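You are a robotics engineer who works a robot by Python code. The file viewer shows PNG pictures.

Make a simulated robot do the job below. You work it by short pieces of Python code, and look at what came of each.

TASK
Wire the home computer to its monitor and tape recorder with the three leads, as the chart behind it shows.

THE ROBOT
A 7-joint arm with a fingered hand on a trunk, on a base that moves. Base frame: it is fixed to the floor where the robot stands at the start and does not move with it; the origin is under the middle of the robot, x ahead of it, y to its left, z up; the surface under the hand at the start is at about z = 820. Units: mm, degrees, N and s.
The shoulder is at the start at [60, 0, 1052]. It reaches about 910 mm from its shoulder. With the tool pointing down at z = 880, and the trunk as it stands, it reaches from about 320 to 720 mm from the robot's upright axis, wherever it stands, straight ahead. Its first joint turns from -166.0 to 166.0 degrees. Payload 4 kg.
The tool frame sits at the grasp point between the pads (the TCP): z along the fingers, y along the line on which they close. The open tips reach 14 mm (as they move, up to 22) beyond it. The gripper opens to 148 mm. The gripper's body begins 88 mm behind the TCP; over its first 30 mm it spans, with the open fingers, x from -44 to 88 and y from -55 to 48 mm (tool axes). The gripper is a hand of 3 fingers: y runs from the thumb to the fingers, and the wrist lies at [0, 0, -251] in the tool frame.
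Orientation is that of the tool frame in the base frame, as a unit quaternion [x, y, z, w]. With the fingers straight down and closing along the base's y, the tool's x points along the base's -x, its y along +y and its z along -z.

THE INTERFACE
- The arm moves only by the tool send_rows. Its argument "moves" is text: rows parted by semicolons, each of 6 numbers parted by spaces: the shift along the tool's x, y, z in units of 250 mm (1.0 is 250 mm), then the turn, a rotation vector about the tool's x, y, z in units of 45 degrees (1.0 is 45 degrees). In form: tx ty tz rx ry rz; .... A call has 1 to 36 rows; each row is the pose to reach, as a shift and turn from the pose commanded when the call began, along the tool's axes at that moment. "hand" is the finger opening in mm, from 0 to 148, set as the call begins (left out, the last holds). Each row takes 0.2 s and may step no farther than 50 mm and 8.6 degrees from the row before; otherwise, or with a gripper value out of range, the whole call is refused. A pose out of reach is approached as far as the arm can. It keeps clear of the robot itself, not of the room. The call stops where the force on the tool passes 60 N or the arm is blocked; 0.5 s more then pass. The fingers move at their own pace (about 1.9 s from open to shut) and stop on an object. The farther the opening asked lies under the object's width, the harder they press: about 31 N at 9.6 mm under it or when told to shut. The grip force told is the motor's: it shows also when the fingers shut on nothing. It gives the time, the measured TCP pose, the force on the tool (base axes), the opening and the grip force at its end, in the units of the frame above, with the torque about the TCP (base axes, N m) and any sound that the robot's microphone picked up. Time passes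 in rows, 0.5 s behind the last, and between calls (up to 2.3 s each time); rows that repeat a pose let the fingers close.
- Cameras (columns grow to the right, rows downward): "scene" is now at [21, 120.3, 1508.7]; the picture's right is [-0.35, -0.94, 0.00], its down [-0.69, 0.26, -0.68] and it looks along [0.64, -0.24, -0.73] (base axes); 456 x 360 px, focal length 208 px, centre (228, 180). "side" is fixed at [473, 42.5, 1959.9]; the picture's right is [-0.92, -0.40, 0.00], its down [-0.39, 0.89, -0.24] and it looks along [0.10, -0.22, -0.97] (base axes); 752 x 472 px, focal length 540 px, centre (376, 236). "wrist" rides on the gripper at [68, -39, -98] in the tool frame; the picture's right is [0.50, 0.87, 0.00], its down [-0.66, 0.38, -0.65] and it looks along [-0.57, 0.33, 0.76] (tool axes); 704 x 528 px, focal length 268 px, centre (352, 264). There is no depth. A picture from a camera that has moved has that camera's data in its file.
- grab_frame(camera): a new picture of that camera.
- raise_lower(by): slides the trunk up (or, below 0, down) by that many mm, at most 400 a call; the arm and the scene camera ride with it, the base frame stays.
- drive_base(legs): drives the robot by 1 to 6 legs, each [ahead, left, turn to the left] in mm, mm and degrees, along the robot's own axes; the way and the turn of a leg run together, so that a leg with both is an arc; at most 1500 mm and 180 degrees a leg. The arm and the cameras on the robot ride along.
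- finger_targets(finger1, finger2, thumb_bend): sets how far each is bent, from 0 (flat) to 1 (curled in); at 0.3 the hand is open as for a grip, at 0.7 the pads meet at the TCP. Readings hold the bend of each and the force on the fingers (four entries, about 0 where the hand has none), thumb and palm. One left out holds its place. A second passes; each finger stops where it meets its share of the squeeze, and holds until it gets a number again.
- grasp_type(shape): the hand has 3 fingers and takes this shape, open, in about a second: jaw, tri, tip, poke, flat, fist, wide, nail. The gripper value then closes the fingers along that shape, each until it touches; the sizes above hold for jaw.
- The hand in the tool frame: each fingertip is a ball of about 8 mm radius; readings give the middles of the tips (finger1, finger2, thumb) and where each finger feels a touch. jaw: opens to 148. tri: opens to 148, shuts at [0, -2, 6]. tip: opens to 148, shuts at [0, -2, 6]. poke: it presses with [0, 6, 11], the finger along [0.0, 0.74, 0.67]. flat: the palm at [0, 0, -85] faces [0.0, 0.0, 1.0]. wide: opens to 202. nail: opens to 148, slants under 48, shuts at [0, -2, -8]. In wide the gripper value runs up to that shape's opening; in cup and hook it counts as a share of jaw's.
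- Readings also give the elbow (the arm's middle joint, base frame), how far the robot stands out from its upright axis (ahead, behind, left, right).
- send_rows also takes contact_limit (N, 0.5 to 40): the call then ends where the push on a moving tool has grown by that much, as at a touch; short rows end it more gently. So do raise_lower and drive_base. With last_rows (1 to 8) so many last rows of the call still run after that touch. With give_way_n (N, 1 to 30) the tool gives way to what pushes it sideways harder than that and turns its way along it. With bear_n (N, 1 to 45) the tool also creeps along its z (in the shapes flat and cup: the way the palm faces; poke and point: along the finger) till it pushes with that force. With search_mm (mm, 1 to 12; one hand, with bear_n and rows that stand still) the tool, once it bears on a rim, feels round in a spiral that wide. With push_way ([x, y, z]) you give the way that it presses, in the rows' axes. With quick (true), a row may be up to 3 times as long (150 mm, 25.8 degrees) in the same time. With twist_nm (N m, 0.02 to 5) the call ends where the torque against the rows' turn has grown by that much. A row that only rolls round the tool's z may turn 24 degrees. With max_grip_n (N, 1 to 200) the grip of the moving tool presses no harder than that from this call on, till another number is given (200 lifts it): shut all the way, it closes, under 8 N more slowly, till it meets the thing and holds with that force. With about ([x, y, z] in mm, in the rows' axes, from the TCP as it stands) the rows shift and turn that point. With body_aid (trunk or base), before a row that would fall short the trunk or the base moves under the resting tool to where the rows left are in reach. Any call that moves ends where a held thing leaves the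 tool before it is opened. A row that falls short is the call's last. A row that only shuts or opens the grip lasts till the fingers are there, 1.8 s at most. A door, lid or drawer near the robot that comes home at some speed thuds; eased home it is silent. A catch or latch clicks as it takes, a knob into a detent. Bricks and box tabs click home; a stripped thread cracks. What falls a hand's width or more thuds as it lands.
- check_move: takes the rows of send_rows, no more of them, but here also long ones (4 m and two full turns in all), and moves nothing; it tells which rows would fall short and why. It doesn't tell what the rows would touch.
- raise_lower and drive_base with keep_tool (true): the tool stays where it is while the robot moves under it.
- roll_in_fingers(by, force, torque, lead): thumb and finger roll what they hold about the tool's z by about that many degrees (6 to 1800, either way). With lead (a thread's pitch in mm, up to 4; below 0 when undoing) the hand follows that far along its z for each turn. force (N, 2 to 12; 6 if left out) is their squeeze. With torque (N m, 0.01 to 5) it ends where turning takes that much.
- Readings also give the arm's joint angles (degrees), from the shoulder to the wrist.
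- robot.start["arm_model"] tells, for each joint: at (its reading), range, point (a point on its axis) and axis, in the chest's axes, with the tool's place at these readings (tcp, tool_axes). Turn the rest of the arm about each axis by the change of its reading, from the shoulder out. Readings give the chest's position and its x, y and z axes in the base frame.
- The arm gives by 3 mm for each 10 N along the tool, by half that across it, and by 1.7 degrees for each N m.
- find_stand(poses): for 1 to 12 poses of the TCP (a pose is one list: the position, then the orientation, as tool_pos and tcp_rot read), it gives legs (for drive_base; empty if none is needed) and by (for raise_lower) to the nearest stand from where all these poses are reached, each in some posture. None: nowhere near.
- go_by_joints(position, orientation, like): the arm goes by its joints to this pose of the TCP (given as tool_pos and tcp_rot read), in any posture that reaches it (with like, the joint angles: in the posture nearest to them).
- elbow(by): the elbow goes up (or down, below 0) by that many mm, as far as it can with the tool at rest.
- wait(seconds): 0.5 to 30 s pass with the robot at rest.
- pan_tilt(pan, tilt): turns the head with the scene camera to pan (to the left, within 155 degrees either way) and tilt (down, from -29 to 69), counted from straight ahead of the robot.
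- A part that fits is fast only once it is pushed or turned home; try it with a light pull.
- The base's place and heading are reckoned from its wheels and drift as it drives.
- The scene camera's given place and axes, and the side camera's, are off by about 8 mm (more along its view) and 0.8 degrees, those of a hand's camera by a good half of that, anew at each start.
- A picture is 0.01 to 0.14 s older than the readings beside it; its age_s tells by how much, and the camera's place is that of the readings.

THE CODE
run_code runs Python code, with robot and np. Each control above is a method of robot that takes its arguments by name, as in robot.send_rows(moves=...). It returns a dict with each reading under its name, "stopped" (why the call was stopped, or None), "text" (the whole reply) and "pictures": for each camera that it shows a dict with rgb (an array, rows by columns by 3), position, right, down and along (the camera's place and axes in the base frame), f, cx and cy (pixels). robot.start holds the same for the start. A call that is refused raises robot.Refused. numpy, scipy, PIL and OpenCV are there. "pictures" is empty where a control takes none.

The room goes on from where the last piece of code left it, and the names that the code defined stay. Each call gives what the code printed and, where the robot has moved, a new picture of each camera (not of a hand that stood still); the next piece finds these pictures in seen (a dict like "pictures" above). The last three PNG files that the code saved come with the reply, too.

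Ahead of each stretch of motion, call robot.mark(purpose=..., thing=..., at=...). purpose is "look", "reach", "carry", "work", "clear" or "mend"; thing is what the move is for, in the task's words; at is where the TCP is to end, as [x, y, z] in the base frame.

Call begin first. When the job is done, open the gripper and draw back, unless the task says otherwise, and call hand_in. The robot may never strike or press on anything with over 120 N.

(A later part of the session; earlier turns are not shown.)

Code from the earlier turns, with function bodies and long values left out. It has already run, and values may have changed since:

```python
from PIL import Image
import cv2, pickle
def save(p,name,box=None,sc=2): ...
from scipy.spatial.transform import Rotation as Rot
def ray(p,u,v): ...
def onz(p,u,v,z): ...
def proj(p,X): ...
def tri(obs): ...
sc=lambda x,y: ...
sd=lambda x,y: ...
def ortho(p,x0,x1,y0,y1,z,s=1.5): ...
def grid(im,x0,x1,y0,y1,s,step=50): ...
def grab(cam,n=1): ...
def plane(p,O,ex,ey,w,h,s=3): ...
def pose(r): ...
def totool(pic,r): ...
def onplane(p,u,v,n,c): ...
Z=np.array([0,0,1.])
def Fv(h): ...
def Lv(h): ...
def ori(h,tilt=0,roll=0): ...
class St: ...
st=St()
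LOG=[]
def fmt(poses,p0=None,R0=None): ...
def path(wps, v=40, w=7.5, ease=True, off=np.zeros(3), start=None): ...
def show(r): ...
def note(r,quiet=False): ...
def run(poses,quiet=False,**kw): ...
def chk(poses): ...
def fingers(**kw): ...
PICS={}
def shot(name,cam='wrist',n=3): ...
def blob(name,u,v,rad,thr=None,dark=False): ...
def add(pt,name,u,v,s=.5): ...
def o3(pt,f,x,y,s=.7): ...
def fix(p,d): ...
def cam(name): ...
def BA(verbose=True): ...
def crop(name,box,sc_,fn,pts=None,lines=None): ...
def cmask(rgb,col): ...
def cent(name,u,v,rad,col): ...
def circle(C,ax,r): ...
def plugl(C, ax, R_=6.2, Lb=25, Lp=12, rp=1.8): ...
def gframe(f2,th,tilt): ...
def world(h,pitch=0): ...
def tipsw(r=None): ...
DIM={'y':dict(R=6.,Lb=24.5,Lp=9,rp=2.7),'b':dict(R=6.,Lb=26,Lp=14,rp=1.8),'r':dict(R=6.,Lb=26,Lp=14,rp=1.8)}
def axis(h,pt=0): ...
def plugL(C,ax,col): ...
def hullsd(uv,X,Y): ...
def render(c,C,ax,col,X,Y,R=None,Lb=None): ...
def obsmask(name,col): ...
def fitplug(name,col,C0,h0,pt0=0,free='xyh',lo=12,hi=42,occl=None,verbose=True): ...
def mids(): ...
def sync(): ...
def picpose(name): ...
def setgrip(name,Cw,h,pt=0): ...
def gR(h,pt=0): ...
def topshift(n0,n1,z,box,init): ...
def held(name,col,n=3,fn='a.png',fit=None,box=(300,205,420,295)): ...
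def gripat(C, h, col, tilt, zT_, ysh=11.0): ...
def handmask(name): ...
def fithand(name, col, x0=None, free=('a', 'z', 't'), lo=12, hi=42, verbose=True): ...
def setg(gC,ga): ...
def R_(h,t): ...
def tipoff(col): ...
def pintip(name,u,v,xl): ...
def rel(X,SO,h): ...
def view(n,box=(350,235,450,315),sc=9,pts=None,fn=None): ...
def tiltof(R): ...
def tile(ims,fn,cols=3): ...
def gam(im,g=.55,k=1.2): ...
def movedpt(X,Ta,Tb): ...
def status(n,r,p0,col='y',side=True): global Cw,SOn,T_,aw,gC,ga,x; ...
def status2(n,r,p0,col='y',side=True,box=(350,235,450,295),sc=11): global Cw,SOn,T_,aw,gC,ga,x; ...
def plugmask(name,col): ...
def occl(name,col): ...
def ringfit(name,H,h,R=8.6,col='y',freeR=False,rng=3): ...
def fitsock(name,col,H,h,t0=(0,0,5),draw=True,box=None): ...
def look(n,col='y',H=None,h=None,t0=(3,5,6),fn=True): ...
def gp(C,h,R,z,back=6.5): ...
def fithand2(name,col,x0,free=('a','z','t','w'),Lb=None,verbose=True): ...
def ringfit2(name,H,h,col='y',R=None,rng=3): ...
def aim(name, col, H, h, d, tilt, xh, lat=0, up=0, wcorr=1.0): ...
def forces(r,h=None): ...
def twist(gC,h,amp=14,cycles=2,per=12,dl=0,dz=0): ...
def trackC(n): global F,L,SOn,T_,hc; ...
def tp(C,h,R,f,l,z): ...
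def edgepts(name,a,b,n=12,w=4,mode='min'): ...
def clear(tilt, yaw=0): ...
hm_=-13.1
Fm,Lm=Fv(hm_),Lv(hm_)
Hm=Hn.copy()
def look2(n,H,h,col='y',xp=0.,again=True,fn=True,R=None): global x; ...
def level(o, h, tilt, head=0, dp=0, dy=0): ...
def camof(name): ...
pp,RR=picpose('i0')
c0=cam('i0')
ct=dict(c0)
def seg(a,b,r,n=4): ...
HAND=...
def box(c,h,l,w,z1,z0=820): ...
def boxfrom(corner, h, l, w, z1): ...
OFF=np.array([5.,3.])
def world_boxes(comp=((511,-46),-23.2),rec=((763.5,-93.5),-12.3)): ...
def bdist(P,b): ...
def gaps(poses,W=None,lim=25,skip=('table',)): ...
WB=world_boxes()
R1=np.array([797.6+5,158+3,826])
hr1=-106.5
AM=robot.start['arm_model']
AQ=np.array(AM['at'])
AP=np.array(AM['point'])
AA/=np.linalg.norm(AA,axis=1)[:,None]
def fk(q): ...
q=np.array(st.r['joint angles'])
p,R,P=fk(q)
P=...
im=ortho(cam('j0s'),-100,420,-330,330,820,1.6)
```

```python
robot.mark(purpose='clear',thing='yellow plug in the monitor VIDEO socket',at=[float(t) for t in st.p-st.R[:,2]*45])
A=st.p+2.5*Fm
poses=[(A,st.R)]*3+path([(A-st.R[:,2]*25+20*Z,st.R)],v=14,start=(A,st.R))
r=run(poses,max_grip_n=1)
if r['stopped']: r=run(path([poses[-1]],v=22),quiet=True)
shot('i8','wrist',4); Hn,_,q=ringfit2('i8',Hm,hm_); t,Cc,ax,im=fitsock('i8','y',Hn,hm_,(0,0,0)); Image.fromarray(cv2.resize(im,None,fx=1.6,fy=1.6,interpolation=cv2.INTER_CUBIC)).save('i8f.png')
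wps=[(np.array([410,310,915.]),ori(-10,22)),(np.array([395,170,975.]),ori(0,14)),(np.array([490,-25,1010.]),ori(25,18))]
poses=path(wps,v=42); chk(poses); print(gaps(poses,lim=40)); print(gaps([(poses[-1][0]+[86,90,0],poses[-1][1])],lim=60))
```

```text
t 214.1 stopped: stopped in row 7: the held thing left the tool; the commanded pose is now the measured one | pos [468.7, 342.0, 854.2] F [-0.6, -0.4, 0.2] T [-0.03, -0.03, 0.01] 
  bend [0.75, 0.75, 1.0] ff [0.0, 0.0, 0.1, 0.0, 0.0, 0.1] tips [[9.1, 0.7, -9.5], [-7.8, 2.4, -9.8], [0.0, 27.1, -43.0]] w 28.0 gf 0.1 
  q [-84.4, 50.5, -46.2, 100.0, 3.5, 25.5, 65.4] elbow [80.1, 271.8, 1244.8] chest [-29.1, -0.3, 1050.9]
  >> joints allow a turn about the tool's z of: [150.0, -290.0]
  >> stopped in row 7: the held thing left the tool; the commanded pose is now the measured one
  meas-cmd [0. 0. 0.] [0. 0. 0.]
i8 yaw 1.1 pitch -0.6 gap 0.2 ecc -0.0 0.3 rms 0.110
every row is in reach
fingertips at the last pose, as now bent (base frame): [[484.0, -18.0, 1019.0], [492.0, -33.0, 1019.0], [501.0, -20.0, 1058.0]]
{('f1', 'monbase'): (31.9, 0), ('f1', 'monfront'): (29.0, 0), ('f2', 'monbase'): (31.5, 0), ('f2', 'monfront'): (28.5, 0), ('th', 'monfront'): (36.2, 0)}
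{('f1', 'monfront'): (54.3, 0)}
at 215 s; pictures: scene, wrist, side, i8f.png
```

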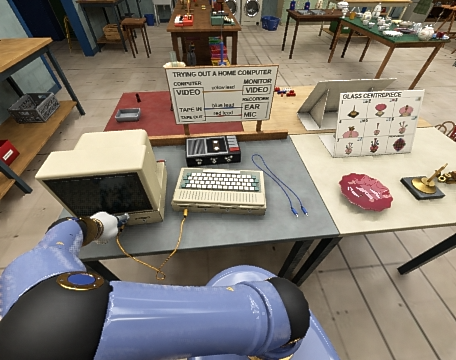

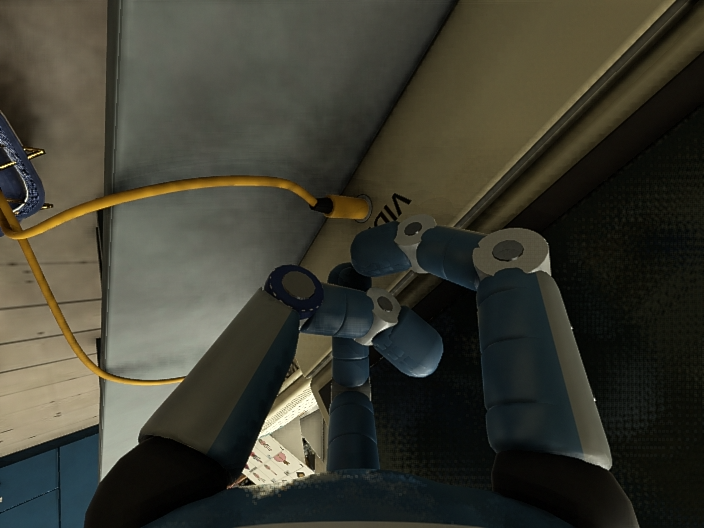

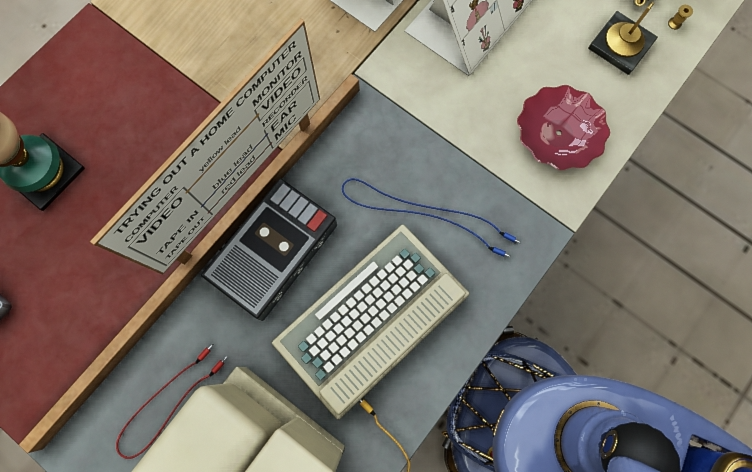

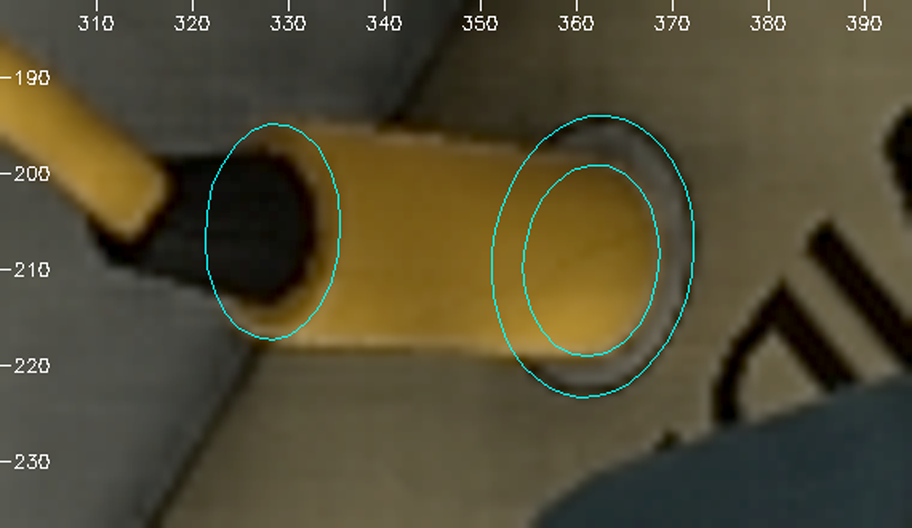

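```python
robot.mark(purpose='reach',thing='plug of the red lead',at=[800,158,822])
r=run(poses,hand=17,max_grip_n=30)
r=note(robot.drive_base(legs=[[86,90,0]])); sync(); print(r['robot x, y, heading'])
r=fingers(thumb_bend=1.0)
```

```text
t 218.4 stopped: None | pos [491.8, -24.7, 1008.3] F [-0.4, 0.0, -0.3] T [0.02, -0.02, -0.01] 
  bend [0.71, 0.71, 0.59] ff [0.1, 0.1, 0.0, 0.0, 0.1, 0.0] tips [[14.8, 8.0, -8.6], [-13.0, 7.8, -7.8], [0.2, -17.2, -7.8]] w 17.1 gf 0.1 
  q [-37.1, 15.7, -53.0, 109.5, 31.3, 50.6, -56.2] elbow [138.2, 44.9, 1368.7] chest [-29.0, -0.4, 1050.9]
  >> joints allow a turn about the tool's z of: [250.0, -120.0]
  meas-cmd [ 1.8  0.3 -1.7] [0.23 0.14 0.01]
t 219.9 stopped: None | pos [576.9, 66.5, 1007.9] F [0.8, 0.2, -0.2] T [-0.02, 0.01, 0.04] 
  bend [0.71, 0.71, 0.59] ff [0.0, 0.0, 0.0, 0.0, 0.0, 0.0] tips [[14.8, 8.0, -8.6], [-13.0, 7.8, -7.8], [0.2, -17.2, -7.8]] w 17.1 gf 0.1 
  q [-37.4, 15.4, -53.1, 109.7, 31.1, 50.2, -55.9] elbow [221.8, 133.2, 1369.6] chest [56.9, 90.2, 1051.0]
[57.6, 90.1, 0.1]
t 220.8 stopped: None | pos [577.3, 65.4, 1007.8] F [-1.0, -1.0, 0.6] T [0.01, 0.01, 0.0] 
  bend [0.71, 0.71, 0.94] ff [0.0, 0.0, 0.1, 0.0, 0.1, 0.1] tips [[14.8, 8.0, -8.6], [-13.0, 7.8, -7.8], [0.2, 22.7, -32.3]] w 16.5 gf 0.0 
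  q [-37.4, 15.4, -53.1, 109.7, 31.1, 50.2, -55.9] elbow [221.8, 133.2, 1369.6] chest [55.9, 89.5, 1051.4]
  >> mean force: [0.17, 0.09, 0.0]
at 221 s; pictures: scene, wrist, side
```

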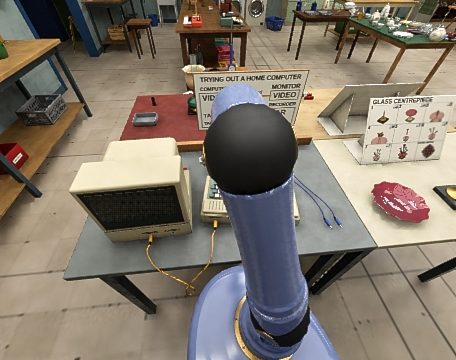

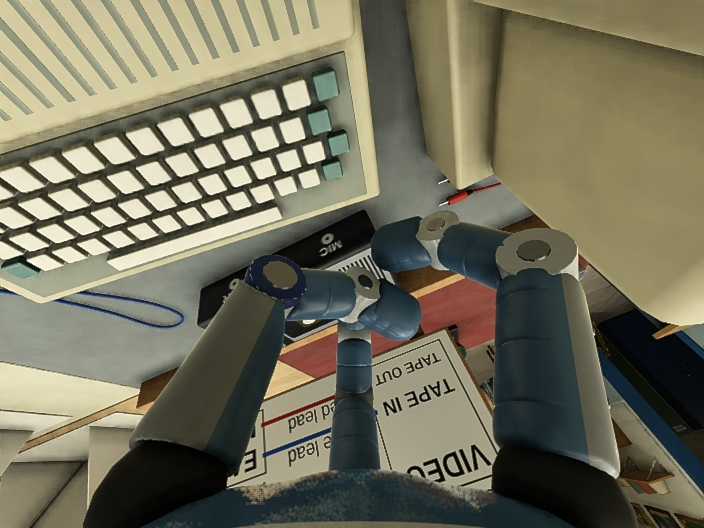

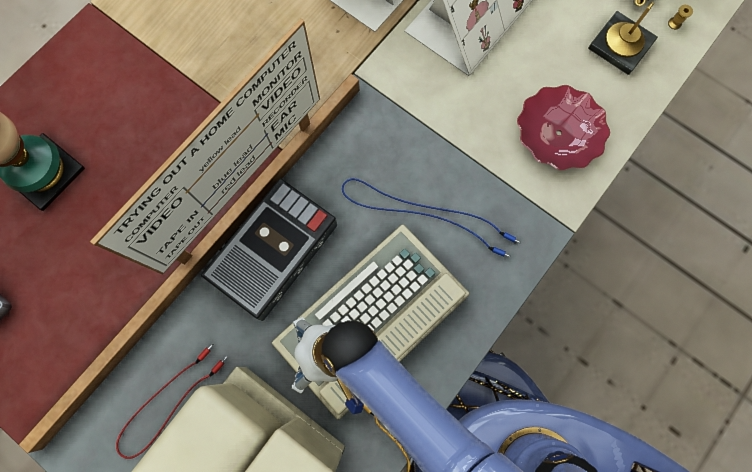

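```python
def boxlines(b):
    f,l=Fv(b['h'])*b['l']/2,Lv(b['h'])*b['w']/2; c=np.r_[b['c'],0]; C=[c-f-l,c+f-l,c+f+l,c-f+l,c-f-l]
    dens=lambda a,b_:[a+(b_-a)*t for t in np.linspace(0,1,12)]
    out=[]
    for z in (b['z0'],b['z1']):
        for i in range(4): out.append(dens(C[i]+z*Z,C[i+1]+z*Z))
    for i in range(4): out.append(dens(C[i]+b['z0']*Z,C[i]+b['z1']*Z))
    return out
def overlay(n,fn,W=None,sc=2,pts=None):
    c=cam(n); Ls=[]
    for k,b in (W or WB).items():
        if k=='table': continue
        for l in boxlines(b):
            l=[p for p in l if (p-c['position'])@c['along']>25]
            if len(l)>1: Ls.append(l)
    H_,W_=PICS[n]['rgb'].shape[:2]; im=crop(n,(0,0,W_,H_),sc,None,lines=Ls,pts=pts); Image.fromarray(gam(im,.8,1.05)).save(fn)
shot('k0','wrist',3); overlay('k0','k0o.png',pts=[R1])
hh=hr1+180-10; Rg=ori(hh,26,-2); mt=np.array([0.5,7.9,-8.2])
hov=gp(R1,hr1+180,Rg,885,4)
wps=[(np.array([690,75,985.]),ori(42,22)),(np.array([775,125,935.]),ori(58,26,-2)),(hov,Rg)]
poses=path(wps,v=32); chk(poses+[(gp(R1,hr1+180,Rg,832,4),Rg)]); print(gaps(poses,lim=35))
```

```text
every row is in reach
fingertips at the last pose, as now bent (base frame): [[788.0, 163.0, 832.0], [814.0, 150.0, 833.0], [802.0, 159.0, 861.0]]
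{('f1', 'monrear'): (12.8, 8), ('f1', 'monbase'): (26.8, 11)}
at 221 s; pictures: scene, wrist, side, k0o.png
```

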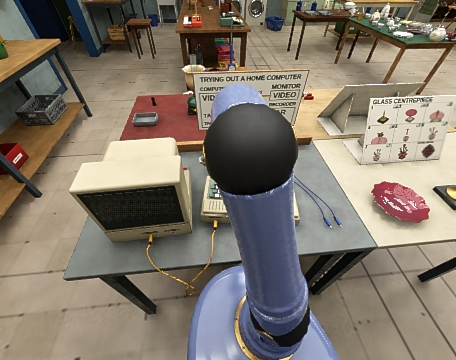

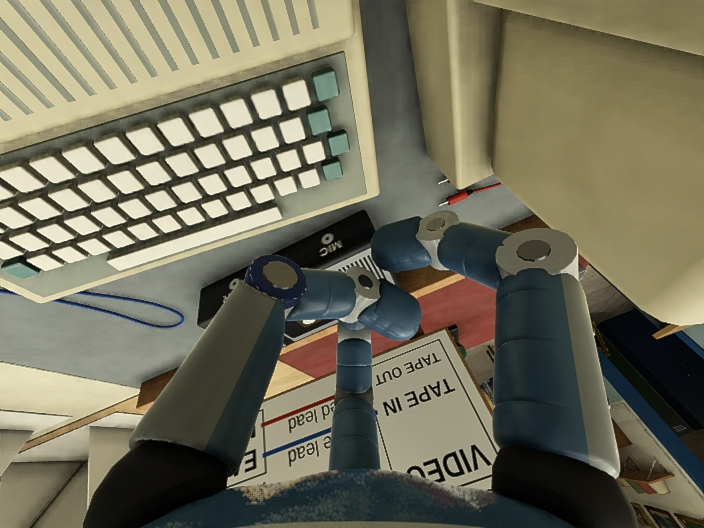

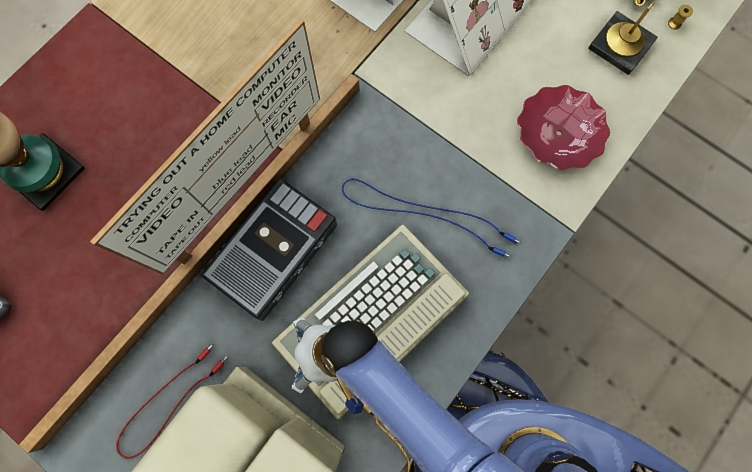

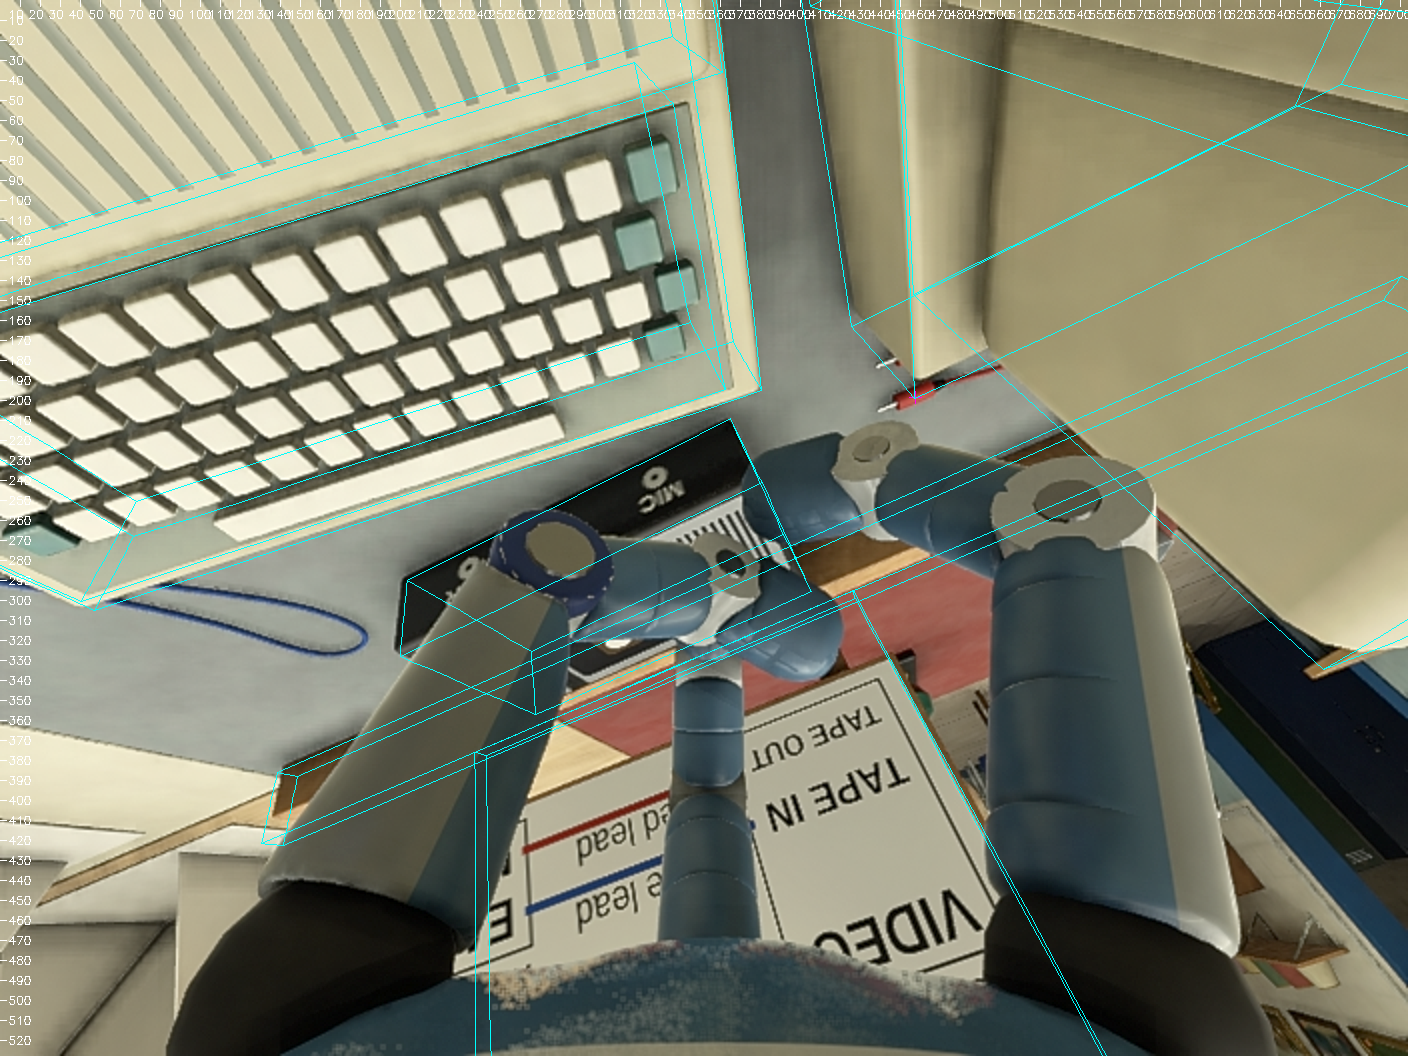

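```python
r=fingers(thumb_bend=1.0)
wps=[(np.array([705,62,985.]),ori(42,22)),(np.array([790,112,932.]),ori(58,26,-2)),(hov,Rg)]
poses=path(wps,v=32); print(gaps(poses,lim=35))
r=run(poses)
shot('k1','wrist',4); C2,h2,_=fitplug('k1','r',R1,hr1); fitplug('k1','r',C2,h2,free='xyzh'); view('k1',box=(250,120,450,270),sc=5)
```

```text
t 221.8 stopped: None | pos [577.3, 65.4, 1007.8] F [0.0, 0.3, 0.2] T [0.02, 0.0, 0.01] 
  bend [0.71, 0.71, 1.0] ff [0.1, 0.1, 0.0, 0.0, 0.0, 0.1] tips [[14.8, 8.0, -8.6], [-13.0, 7.8, -7.8], [-0.5, 28.0, -38.9]] w 24.5 gf 0.0 
  q [-37.4, 15.4, -53.1, 109.7, 31.1, 50.2, -55.9] elbow [221.8, 133.2, 1369.6] chest [55.9, 89.5, 1051.4]
  >> mean force: [0.03, -0.25, -0.13]
{('f1', 'monrear'): (17.3, 11), ('f1', 'monbase'): (26.8, 11)}
t 224.7 stopped: None | pos [800.9, 153.1, 874.7] F [0.8, 1.0, 0.0] T [-0.01, 0.0, -0.01] 
  bend [0.71, 0.71, 1.0] ff [0.0, 0.0, 0.1, 0.0, 0.0, 0.0] tips [[14.8, 8.0, -8.6], [-13.0, 7.8, -7.8], [0.7, 28.1, -38.3]] w 23.9 gf 0.1 
  q [-7.4, 63.6, -26.3, 49.1, 52.0, 65.9, -87.0] elbow [434.4, 114.0, 1170.0] chest [56.2, 88.6, 1049.4]
  >> joints allow a turn about the tool's z of: [260.0, -90.0]
  meas-cmd [ 0.21 -0.54  0.51] [-0.11  0.14  0.09]
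k1 {'x': 796.77, 'y': 160.34, 'z': 826.0, 'h': -107.06, 'p': 0.0, 'R': 6.0, 'L': 26.0} rms 0.194
k1 {'x': 801.46, 'y': 162.72, 'z': 820.4, 'h': -106.63, 'p': 0.0, 'R': 6.0, 'L': 26.0} rms 0.136
at 225 s; pictures: scene, wrist, side, k1c.png
```

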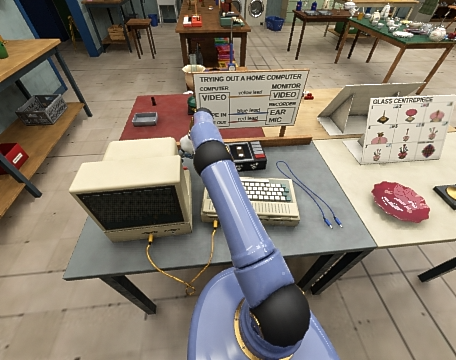

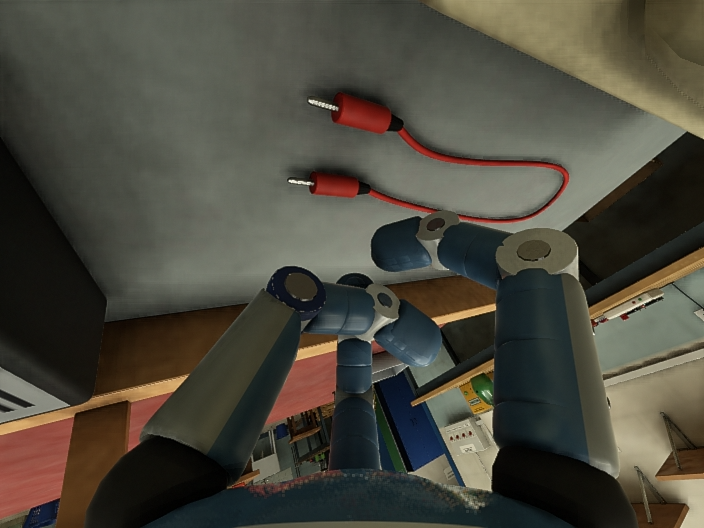

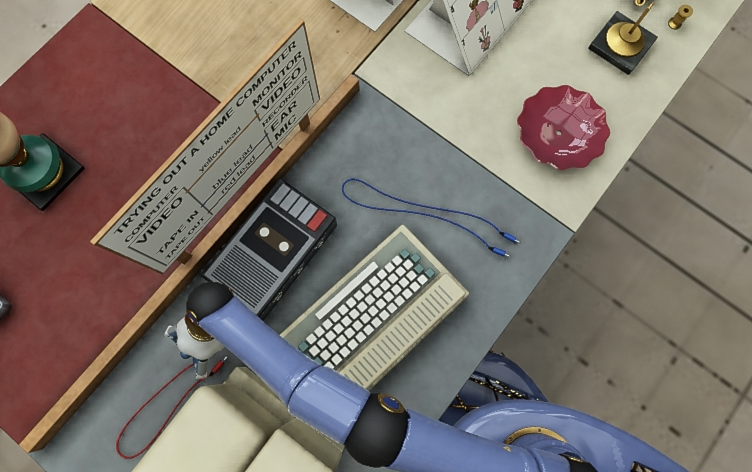

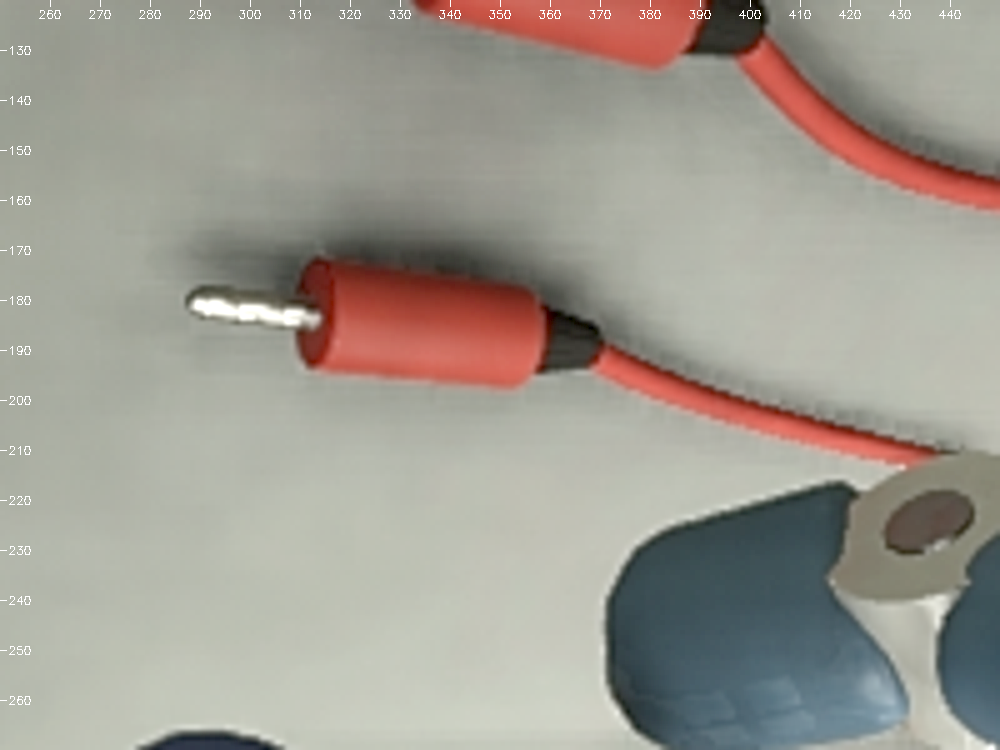

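```python
Ra,ha,_=fitplug('j0s','r',(797,158,826),-106,verbose=False); Rb,hb,_=fitplug('j0s','r',(760,169,826),-106,verbose=False); print('side sep',rel(Ra,Rb,-106.5))
for z in (826,823,820):
    A_,_,_=fitplug('k1','r',np.r_[C2[:2],z],h2,free='xyhRL',lo=10,hi=60); B_,_,_=fitplug('k1','r',np.r_[C2[:2]+[-37,11],z],h2,free='xyhRL',lo=10,hi=60); print(z,'sep',rel(A_,B_,-106.5))
print(picpose('k1')[0])
for n,C,h in [('j0s',(797,158,826),-106),('j0s',(760,169,826),-106)]: fitplug(n,'r',C,h,free='xyhRL')
fitplug('j0s','b',(321,-289,826),181,free='xyhRL'); fitplug('g7s','y',(554,-323,826),-25,free='xyhRL')
```

```text
side sep [-0.24 39.27  0.  ]
k1 {'x': 797.1, 'y': 160.78, 'z': 826.0, 'h': -106.42, 'p': 0.0, 'R': 5.5, 'L': 24.17} rms 0.137
k1 {'x': 759.14, 'y': 171.41, 'z': 826.0, 'h': -106.53, 'p': 0.0, 'R': 5.72, 'L': 24.29} rms 0.15
826 sep [-0.59 39.41  0.  ]
k1 {'x': 799.59, 'y': 161.99, 'z': 823.0, 'h': -106.42, 'p': 0.0, 'R': 5.64, 'L': 24.8} rms 0.14
k1 {'x': 760.64, 'y': 172.89, 'z': 823.0, 'h': -106.53, 'p': 0.0, 'R': 5.87, 'L': 24.92} rms 0.154
823 sep [-0.61 40.44  0.  ]
k1 {'x': 802.08, 'y': 163.2, 'z': 820.0, 'h': -106.42, 'p': 0.0, 'R': 5.78, 'L': 25.43} rms 0.143
k1 {'x': 762.15, 'y': 174.38, 'z': 820.0, 'h': -106.53, 'p': 0.0, 'R': 6.02, 'L': 25.55} rms 0.157
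820 sep [-0.62 41.46  0.  ]
[799.68 153.08 874.31]
j0s {'x': 797.59, 'y': 158.0, 'z': 826.0, 'h': -106.6, 'p': 0.0, 'R': 5.67, 'L': 25.67} rms 0.095
j0s {'x': 759.87, 'y': 168.83, 'z': 826.0, 'h': -106.83, 'p': 0.0, 'R': 5.83, 'L': 25.01} rms 0.1
j0s {'x': 321.45, 'y': -288.82, 'z': 826.0, 'h': 180.49, 'p': 0.0, 'R': 6.15, 'L': 27.97} rms 0.093
g7s {'x': 553.29, 'y': -322.19, 'z': 826.0, 'h': -25.77, 'p': 0.0, 'R': 6.73, 'L': 27.44} rms 0.129
at 225 s; pictures: none, as the robot has not moved
```

```python
DIM['r'].update(R=5.5,Lb=24); DIM['b'].update(R=5.5,Lb=24)
C2,h2,_=fitplug('k1','r',np.r_[C2[:2],825.5],h2,lo=10,hi=60); hH=h2+180
mt=mids(); pp,RR=picpose('k1'); err=st.p-pp
Rg=ori(hH-8,26,-1); Rc=Rg@RR.T@st.R
fin=tp(C2,hH,Rg,-4.5,0,832.3)-err; print(gaps([(fin,Rg)],lim=25)); chk([(tp(C2,hH,Rg,-4.5,0,832.3),Rc)])
r=run(path([(tp(C2,hH,Rg,-4.5,0,843),Rc)],v=14))
shot('k2','wrist',4); C3,h3,_=fitplug('k2','r',C2,h2,lo=10,hi=60)
pp,RR=picpose('k2'); err=st.p-pp; print('tips rel plug',rel(pp+RR@mids(),C3,hH),rel(C3,C2,hH),pp,pose(st.r)[0])
view('k2',box=(280,180,440,300),sc=6)
```

```text
k1 {'x': 797.56, 'y': 161.11, 'z': 825.5, 'h': -106.37, 'p': 0.0, 'R': 5.5, 'L': 24.0} rms 0.147
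{('f1', 'monbase'): (11.8, 0), ('f1', 'monrear'): (12.9, 0), ('cam', 'monbase'): (19.6, 0), ('cam', 'comp'): (24.1, 0)}
every row is in reach
fingertips at the last pose, as now bent (base frame): [[784.0, 162.0, 832.0], [810.0, 150.0, 833.0], [799.0, 161.0, 868.0]]
t 226.5 stopped: None | pos [795.8, 152.2, 832.0] F [0.3, 0.6, -1.7] T [0.02, 0.04, 0.02] 
  bend [0.71, 0.71, 1.0] ff [0.0, 0.1, 0.0, 0.0, 0.0, 0.0] tips [[14.8, 8.0, -8.6], [-13.0, 7.8, -7.8], [-0.1, 28.3, -38.9]] w 24.1 gf 0.0 
  q [-6.9, 68.2, -26.6, 48.1, 54.5, 65.3, -91.2] elbow [439.1, 114.6, 1145.0] chest [56.1, 90.1, 1052.7]
  >> joints allow a turn about the tool's z of: [260.0, -90.0]
  meas-cmd [-1.04 -1.51 -0.06] [-0.2   0.21  0.18]
k2 {'x': 801.42, 'y': 163.09, 'z': 825.5, 'h': -105.68, 'p': 0.0, 'R': 5.5, 'L': 24.0} rms 0.36
tips rel plug [-9.17  2.38 18.03] [ 2.99 -3.15  0.  ] [796.11 151.29 832.73] [795.8 152.2 832. ]
at 227 s; pictures: scene, wrist, side, k2c.png
```

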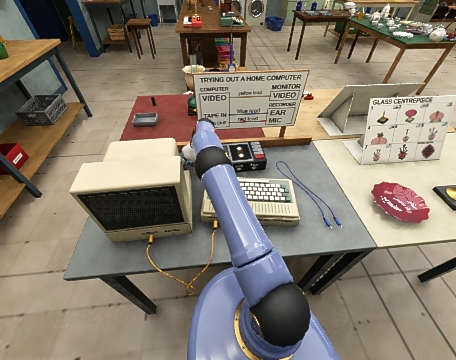

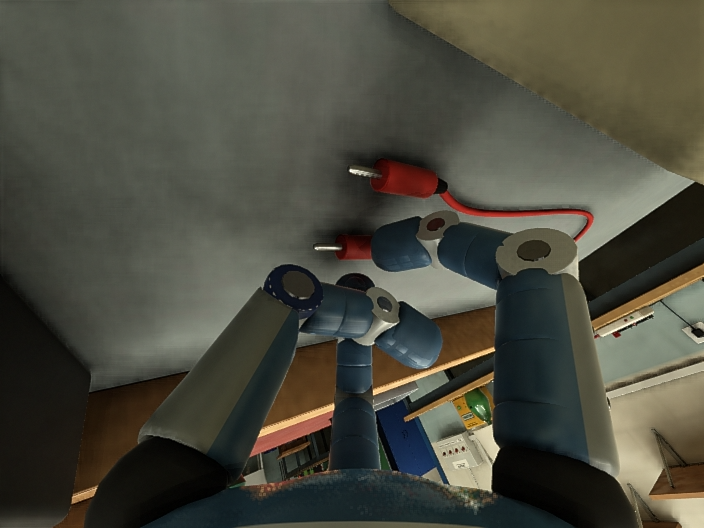

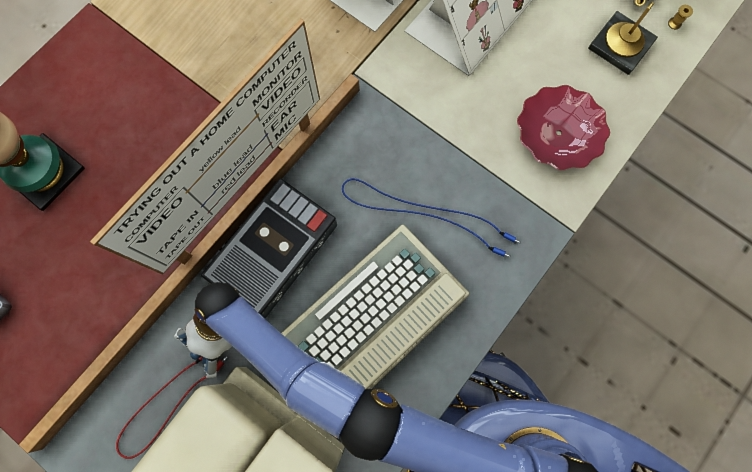

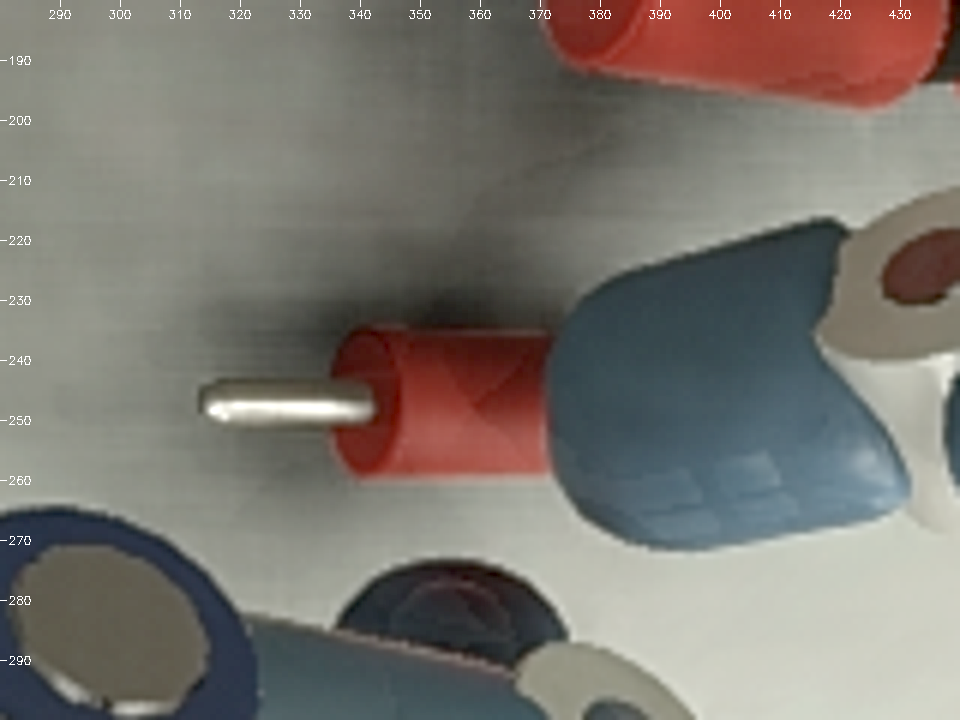

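```python
B1,_,_=fitplug('k1','r',np.r_[C2[:2]+[-37,11],825.5],h2,lo=10,hi=60); B1z,_,_=fitplug('k1','r',B1,h2,free='xyzh',lo=10,hi=60)
B2,_,_=fitplug('k2','r',B1,h2,lo=10,hi=60); B2z,_,_=fitplug('k2','r',B1,h2,free='xyzh',lo=10,hi=60)
for z in (827.5,825.5,823.5):
    B,_,_=fitplug('k2','r',np.r_[B1[:2],z],h2,lo=10,hi=60,verbose=False); A_=onz(cam('k2'),341,246.8,z)-12*Fv(h2); print(z,'sep',rel(A_,B,-106.5),'tips rel',rel(pp+RR@mids(),A_,hH))
A1=onz(cam('k1'),313,182.8,825.5)-12*Fv(h2); print(A1,rel(A1,B1,-106.5))
print(tri([(cam('k1'),313,182.8),(cam('k2'),341,246.8)]))
```

```text
k1 {'x': 759.54, 'y': 171.94, 'z': 825.5, 'h': -106.48, 'p': 0.0, 'R': 5.5, 'L': 24.0} rms 0.185
k1 {'x': 757.64, 'y': 169.9, 'z': 829.0, 'h': -106.55, 'p': 0.0, 'R': 5.5, 'L': 24.0} rms 0.162
k2 {'x': 761.71, 'y': 172.52, 'z': 825.5, 'h': -105.93, 'p': 0.0, 'R': 5.5, 'L': 24.0} rms 0.197
k2 {'x': 761.37, 'y': 172.13, 'z': 825.92, 'h': -105.93, 'p': 0.0, 'R': 5.5, 'L': 24.0} rms 0.197
827.5 sep [ 1.75 38.31  0.  ] tips rel [-2.72 -1.17 16.03]
825.5 sep [ 2.5  39.33  0.  ] tips rel [-4.43  0.94 18.03]
823.5 sep [ 3.33 40.32  0.  ] tips rel [-6.15  3.05 20.03]
[796.2  159.15 825.5 ] [ 1.85 38.78  0.  ]
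(array([790.12, 145.97, 829.35]), [array([-1. ,  0.7]), array([ 1.2, -0.8])])
at 227 s; pictures: none, as the robot has not moved
```

```python
r=run(path([(st.p-11.0*Z-0.8*Lv(hH),st.R)],v=4),contact_limit=3)
print(tipsw()); shot('k3','wrist',4); view('k3',box=(290,170,450,300),sc=6)
pp,RR=picpose('k3')
B,_,_=fitplug('k3','r',B2,h2,lo=10,hi=60); print('tips rel',rel(pp+RR@mids(),B+39.3*Lv(-106.5),hH))
```

```text
t 227.8 stopped: None | pos [795.9, 151.4, 821.3] F [-0.3, 0.0, -0.3] T [0.0, -0.01, 0.0] 
  bend [0.71, 0.71, 1.0] ff [0.1, 0.0, 0.0, 0.2, 0.0, 0.0] tips [[14.8, 8.0, -8.6], [-13.0, 7.8, -7.8], [-0.1, 28.3, -38.9]] w 24.5 gf 0.1 
  q [-6.6, 69.5, -26.1, 47.3, 54.6, 64.7, -91.4] elbow [441.5, 111.8, 1139.0] chest [56.1, 90.1, 1052.7]
  >> joints allow a turn about the tool's z of: [260.0, -90.0]
  meas-cmd [-1.71 -2.08  0.24] [-0.2   0.21  0.18]
[[783.65 160.67 832.3 ]
 [809.1  149.46 831.92]
 [798.81 159.45 868.64]]
k3 {'x': 759.89, 'y': 171.95, 'z': 825.5, 'h': -105.32, 'p': 0.0, 'R': 5.5, 'L': 24.0} rms 0.248
tips rel [-4.15 -1.39  5.86]
at 228 s; pictures: scene, wrist, side, k3c.png
```

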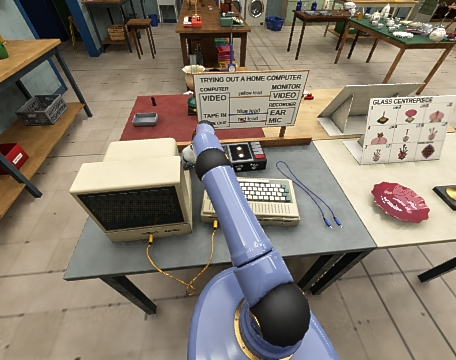

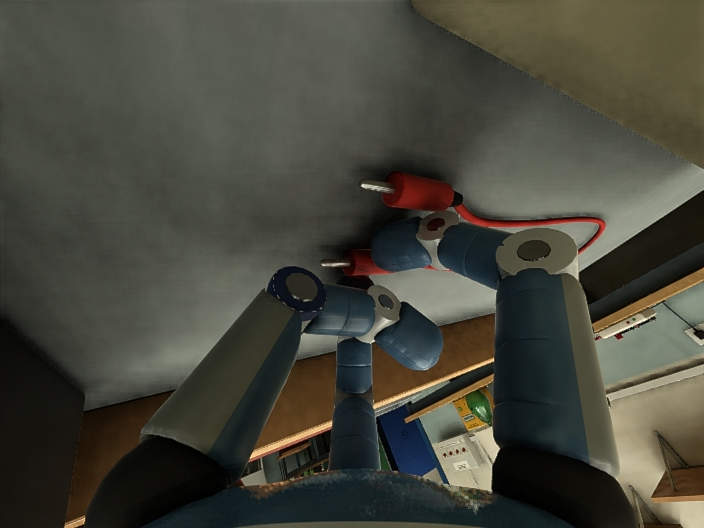

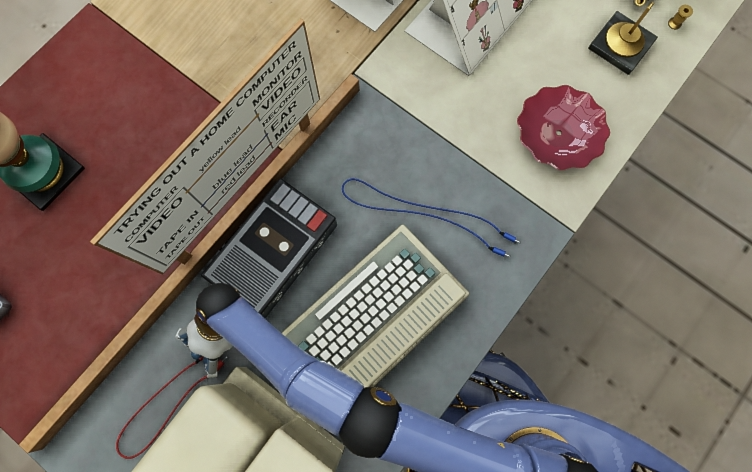

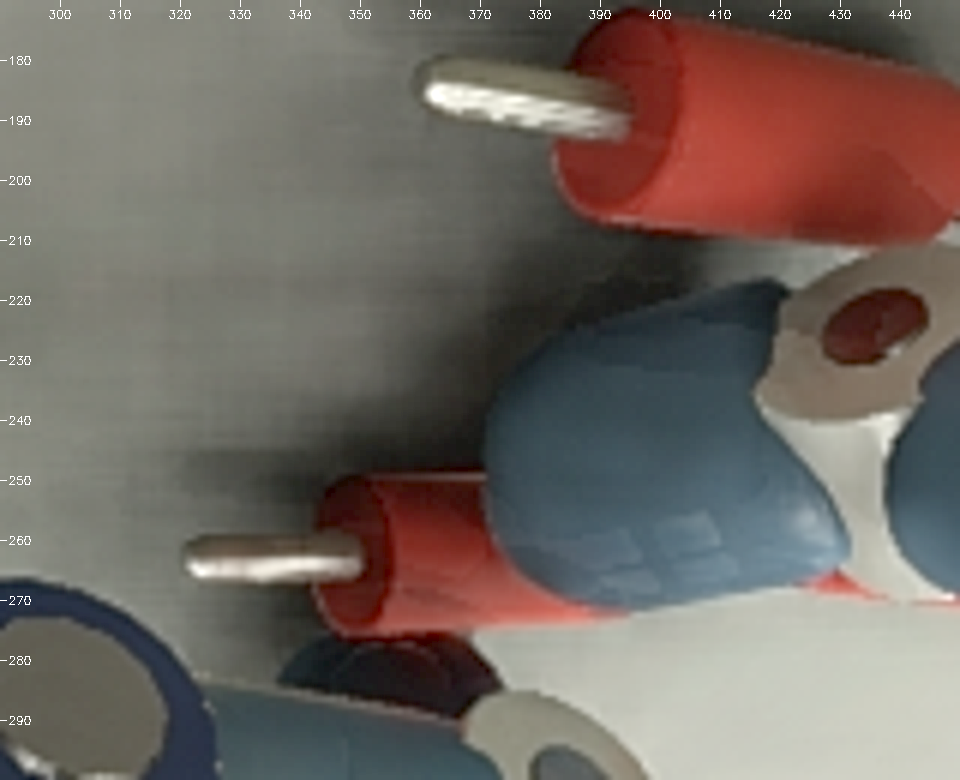

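```python
r=fingers(finger1=1.0,finger2=1.0)
shot('k4','wrist',4); view('k4',box=(290,170,450,300),sc=6)
```

```text
t 228.8 stopped: None | pos [795.8, 151.4, 821.3] F [-0.2, -0.7, 0.0] T [0.0, 0.01, 0.02] 
  bend [0.73, 0.74, 1.0] ff [12.6, 12.8, 0.1, 0.0, 0.0, 0.0] tips [[11.3, 1.7, -9.4], [-11.2, 1.3, -9.1], [-0.1, 28.3, -38.9]] w 26.2 gf 12.6 
  q [-6.6, 69.5, -26.1, 47.3, 54.6, 64.7, -91.4] elbow [441.5, 111.8, 1139.0] chest [56.1, 90.1, 1052.7]
  >> mean force: [0.11, 0.02, -0.12]
  >> touch: [[5.1, 2.0, -3.7], [-5.4, 1.5, -4.6], -]
at 229 s; pictures: scene, wrist, side, k4c.png
```

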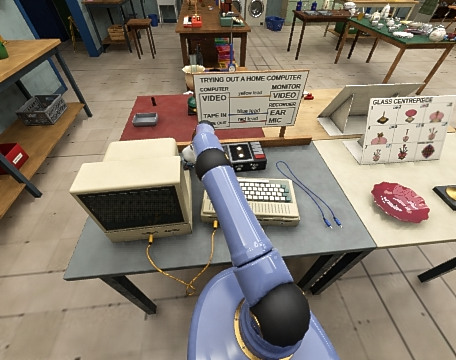

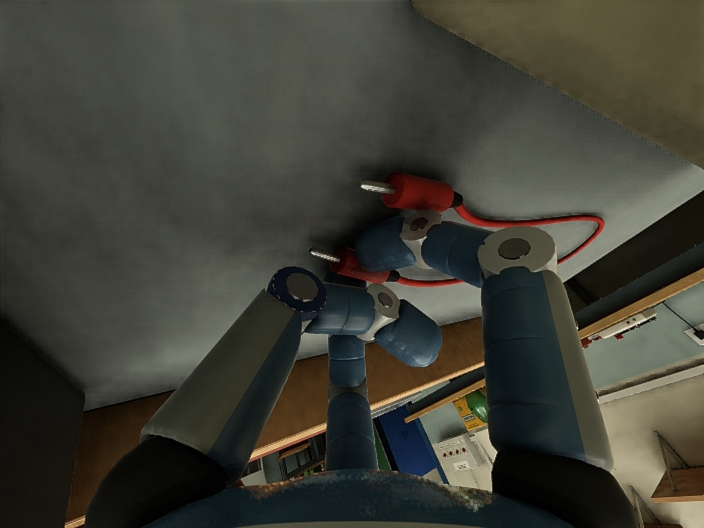

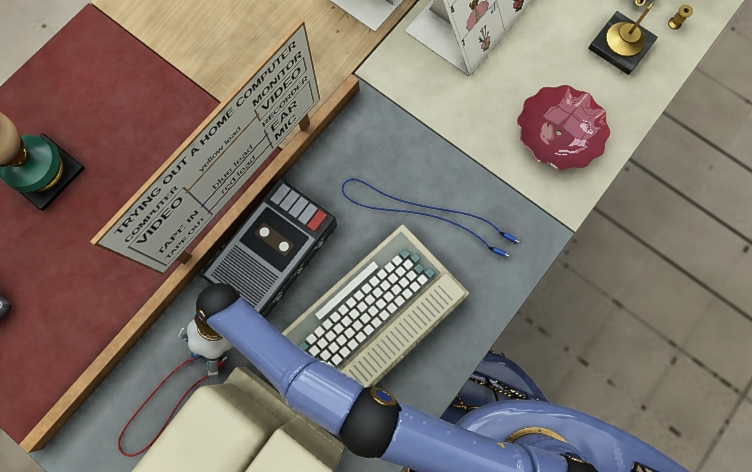

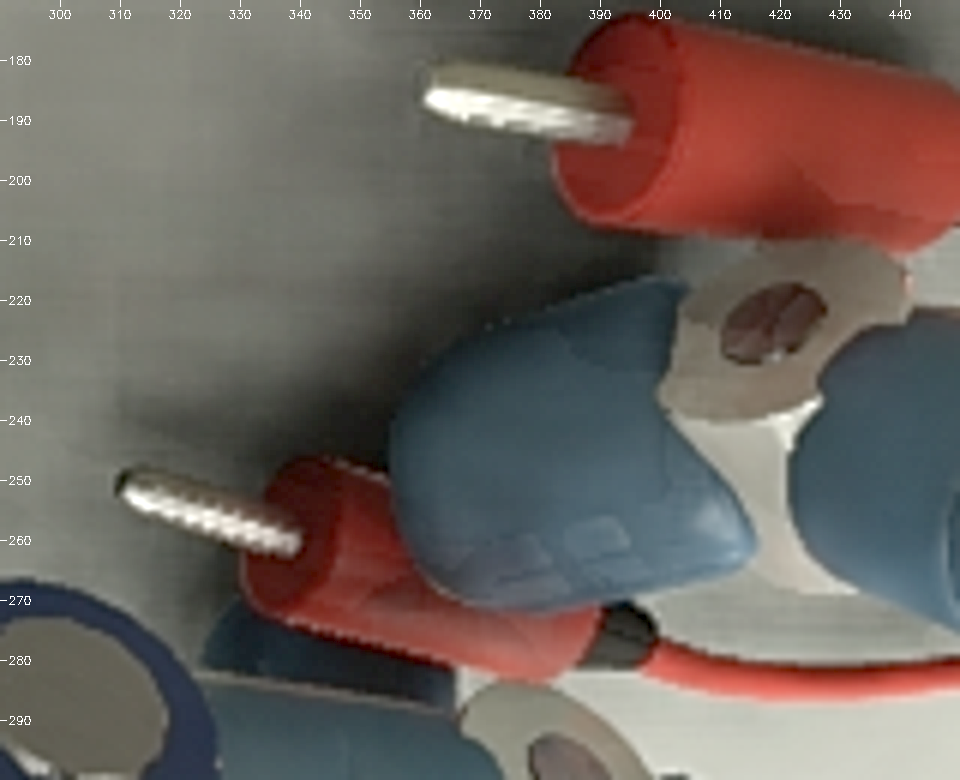

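```python
def oriW(h,lean,d=-5): return Rot.from_rotvec(-Lv(d)*np.radians(lean)).as_matrix()@ori(h,0)
print(oriW(0,30)[:,2])
wps=[(np.array([792,132,875.]),ori(63,24,-2)),(np.array([745,75,980.]),oriW(35,16,10)),(np.array([700,45,1085.]),oriW(-30,22)),(np.array([700,55,1220.]),oriW(-100,42)),(np.array([722,85,1460.]),oriW(-160,72))]
poses=path(wps,v=36,w=8.1); print(len(poses)); chk(poses); print(gaps(poses,lim=35))
```

```text
[ 0.5  -0.04 -0.87]
33
would fall short: row 28 (row 28: the arm is stretched; short by 20.0 mm and 233.0 degrees; another posture of the arm reaches the last pose; with body_aid the robot looks for a place from which the rows are in reach)
fingertips at the last pose, as now bent (base frame): [[714.0, 75.0, 1466.0], [713.0, 96.0, 1458.0], [676.0, 77.0, 1449.0]]
{('f1', 'monbase'): (14.0, 0), ('f1', 'monrear'): (15.1, 0), ('th', 'rec'): (26.1, 0), ('cam', 'monbase'): (24.1, 0), ('cam', 'comp'): (31.2, 0)}
at 229 s; pictures: scene, wrist, side
```

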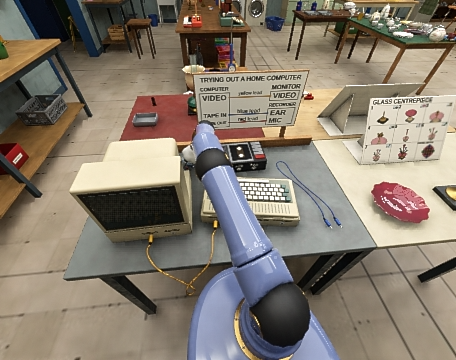

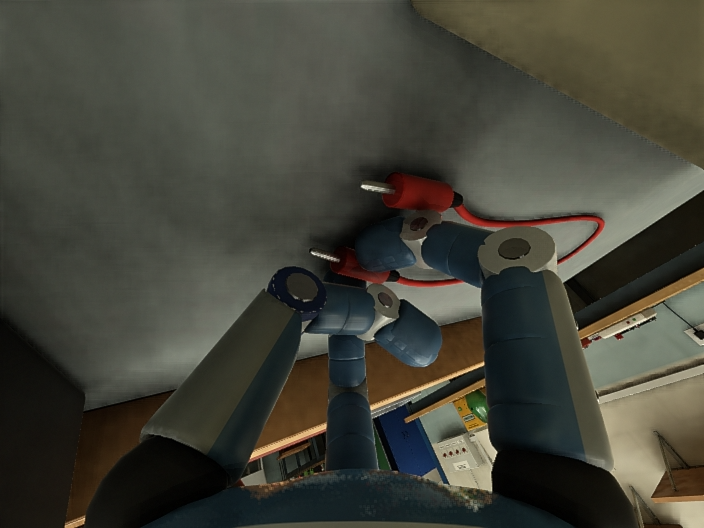

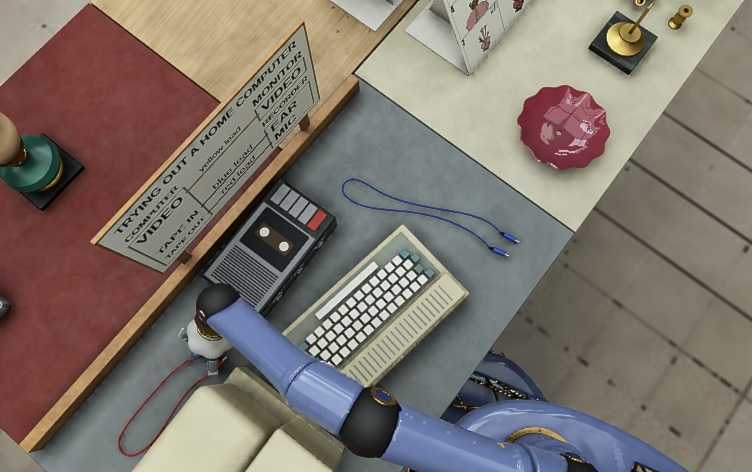

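```python
import inspect
print(st.p, st.r.keys())
shot('c0s','side'); shot('c0w','wrist'); shot('c0c','scene')
```

```text
[797.61 153.48 821.06] dict_keys(['stopped', 'text', 't', 'tool_pos', 'tcp_rot', 'force', 'mean force', 'torque', 'gripper_width', 'grasp_force', 'shape', 'bend', 'finger forces', 'fingertips', 'touch', 'joint angles', 'elbow', 'trunk travel left (down, up)', 'robot x, y, heading', 'stands out', 'chest position', 'chest axes', 'head pan, tilt', 'pictures'])
at 229 s; pictures: none, as the robot has not moved
```

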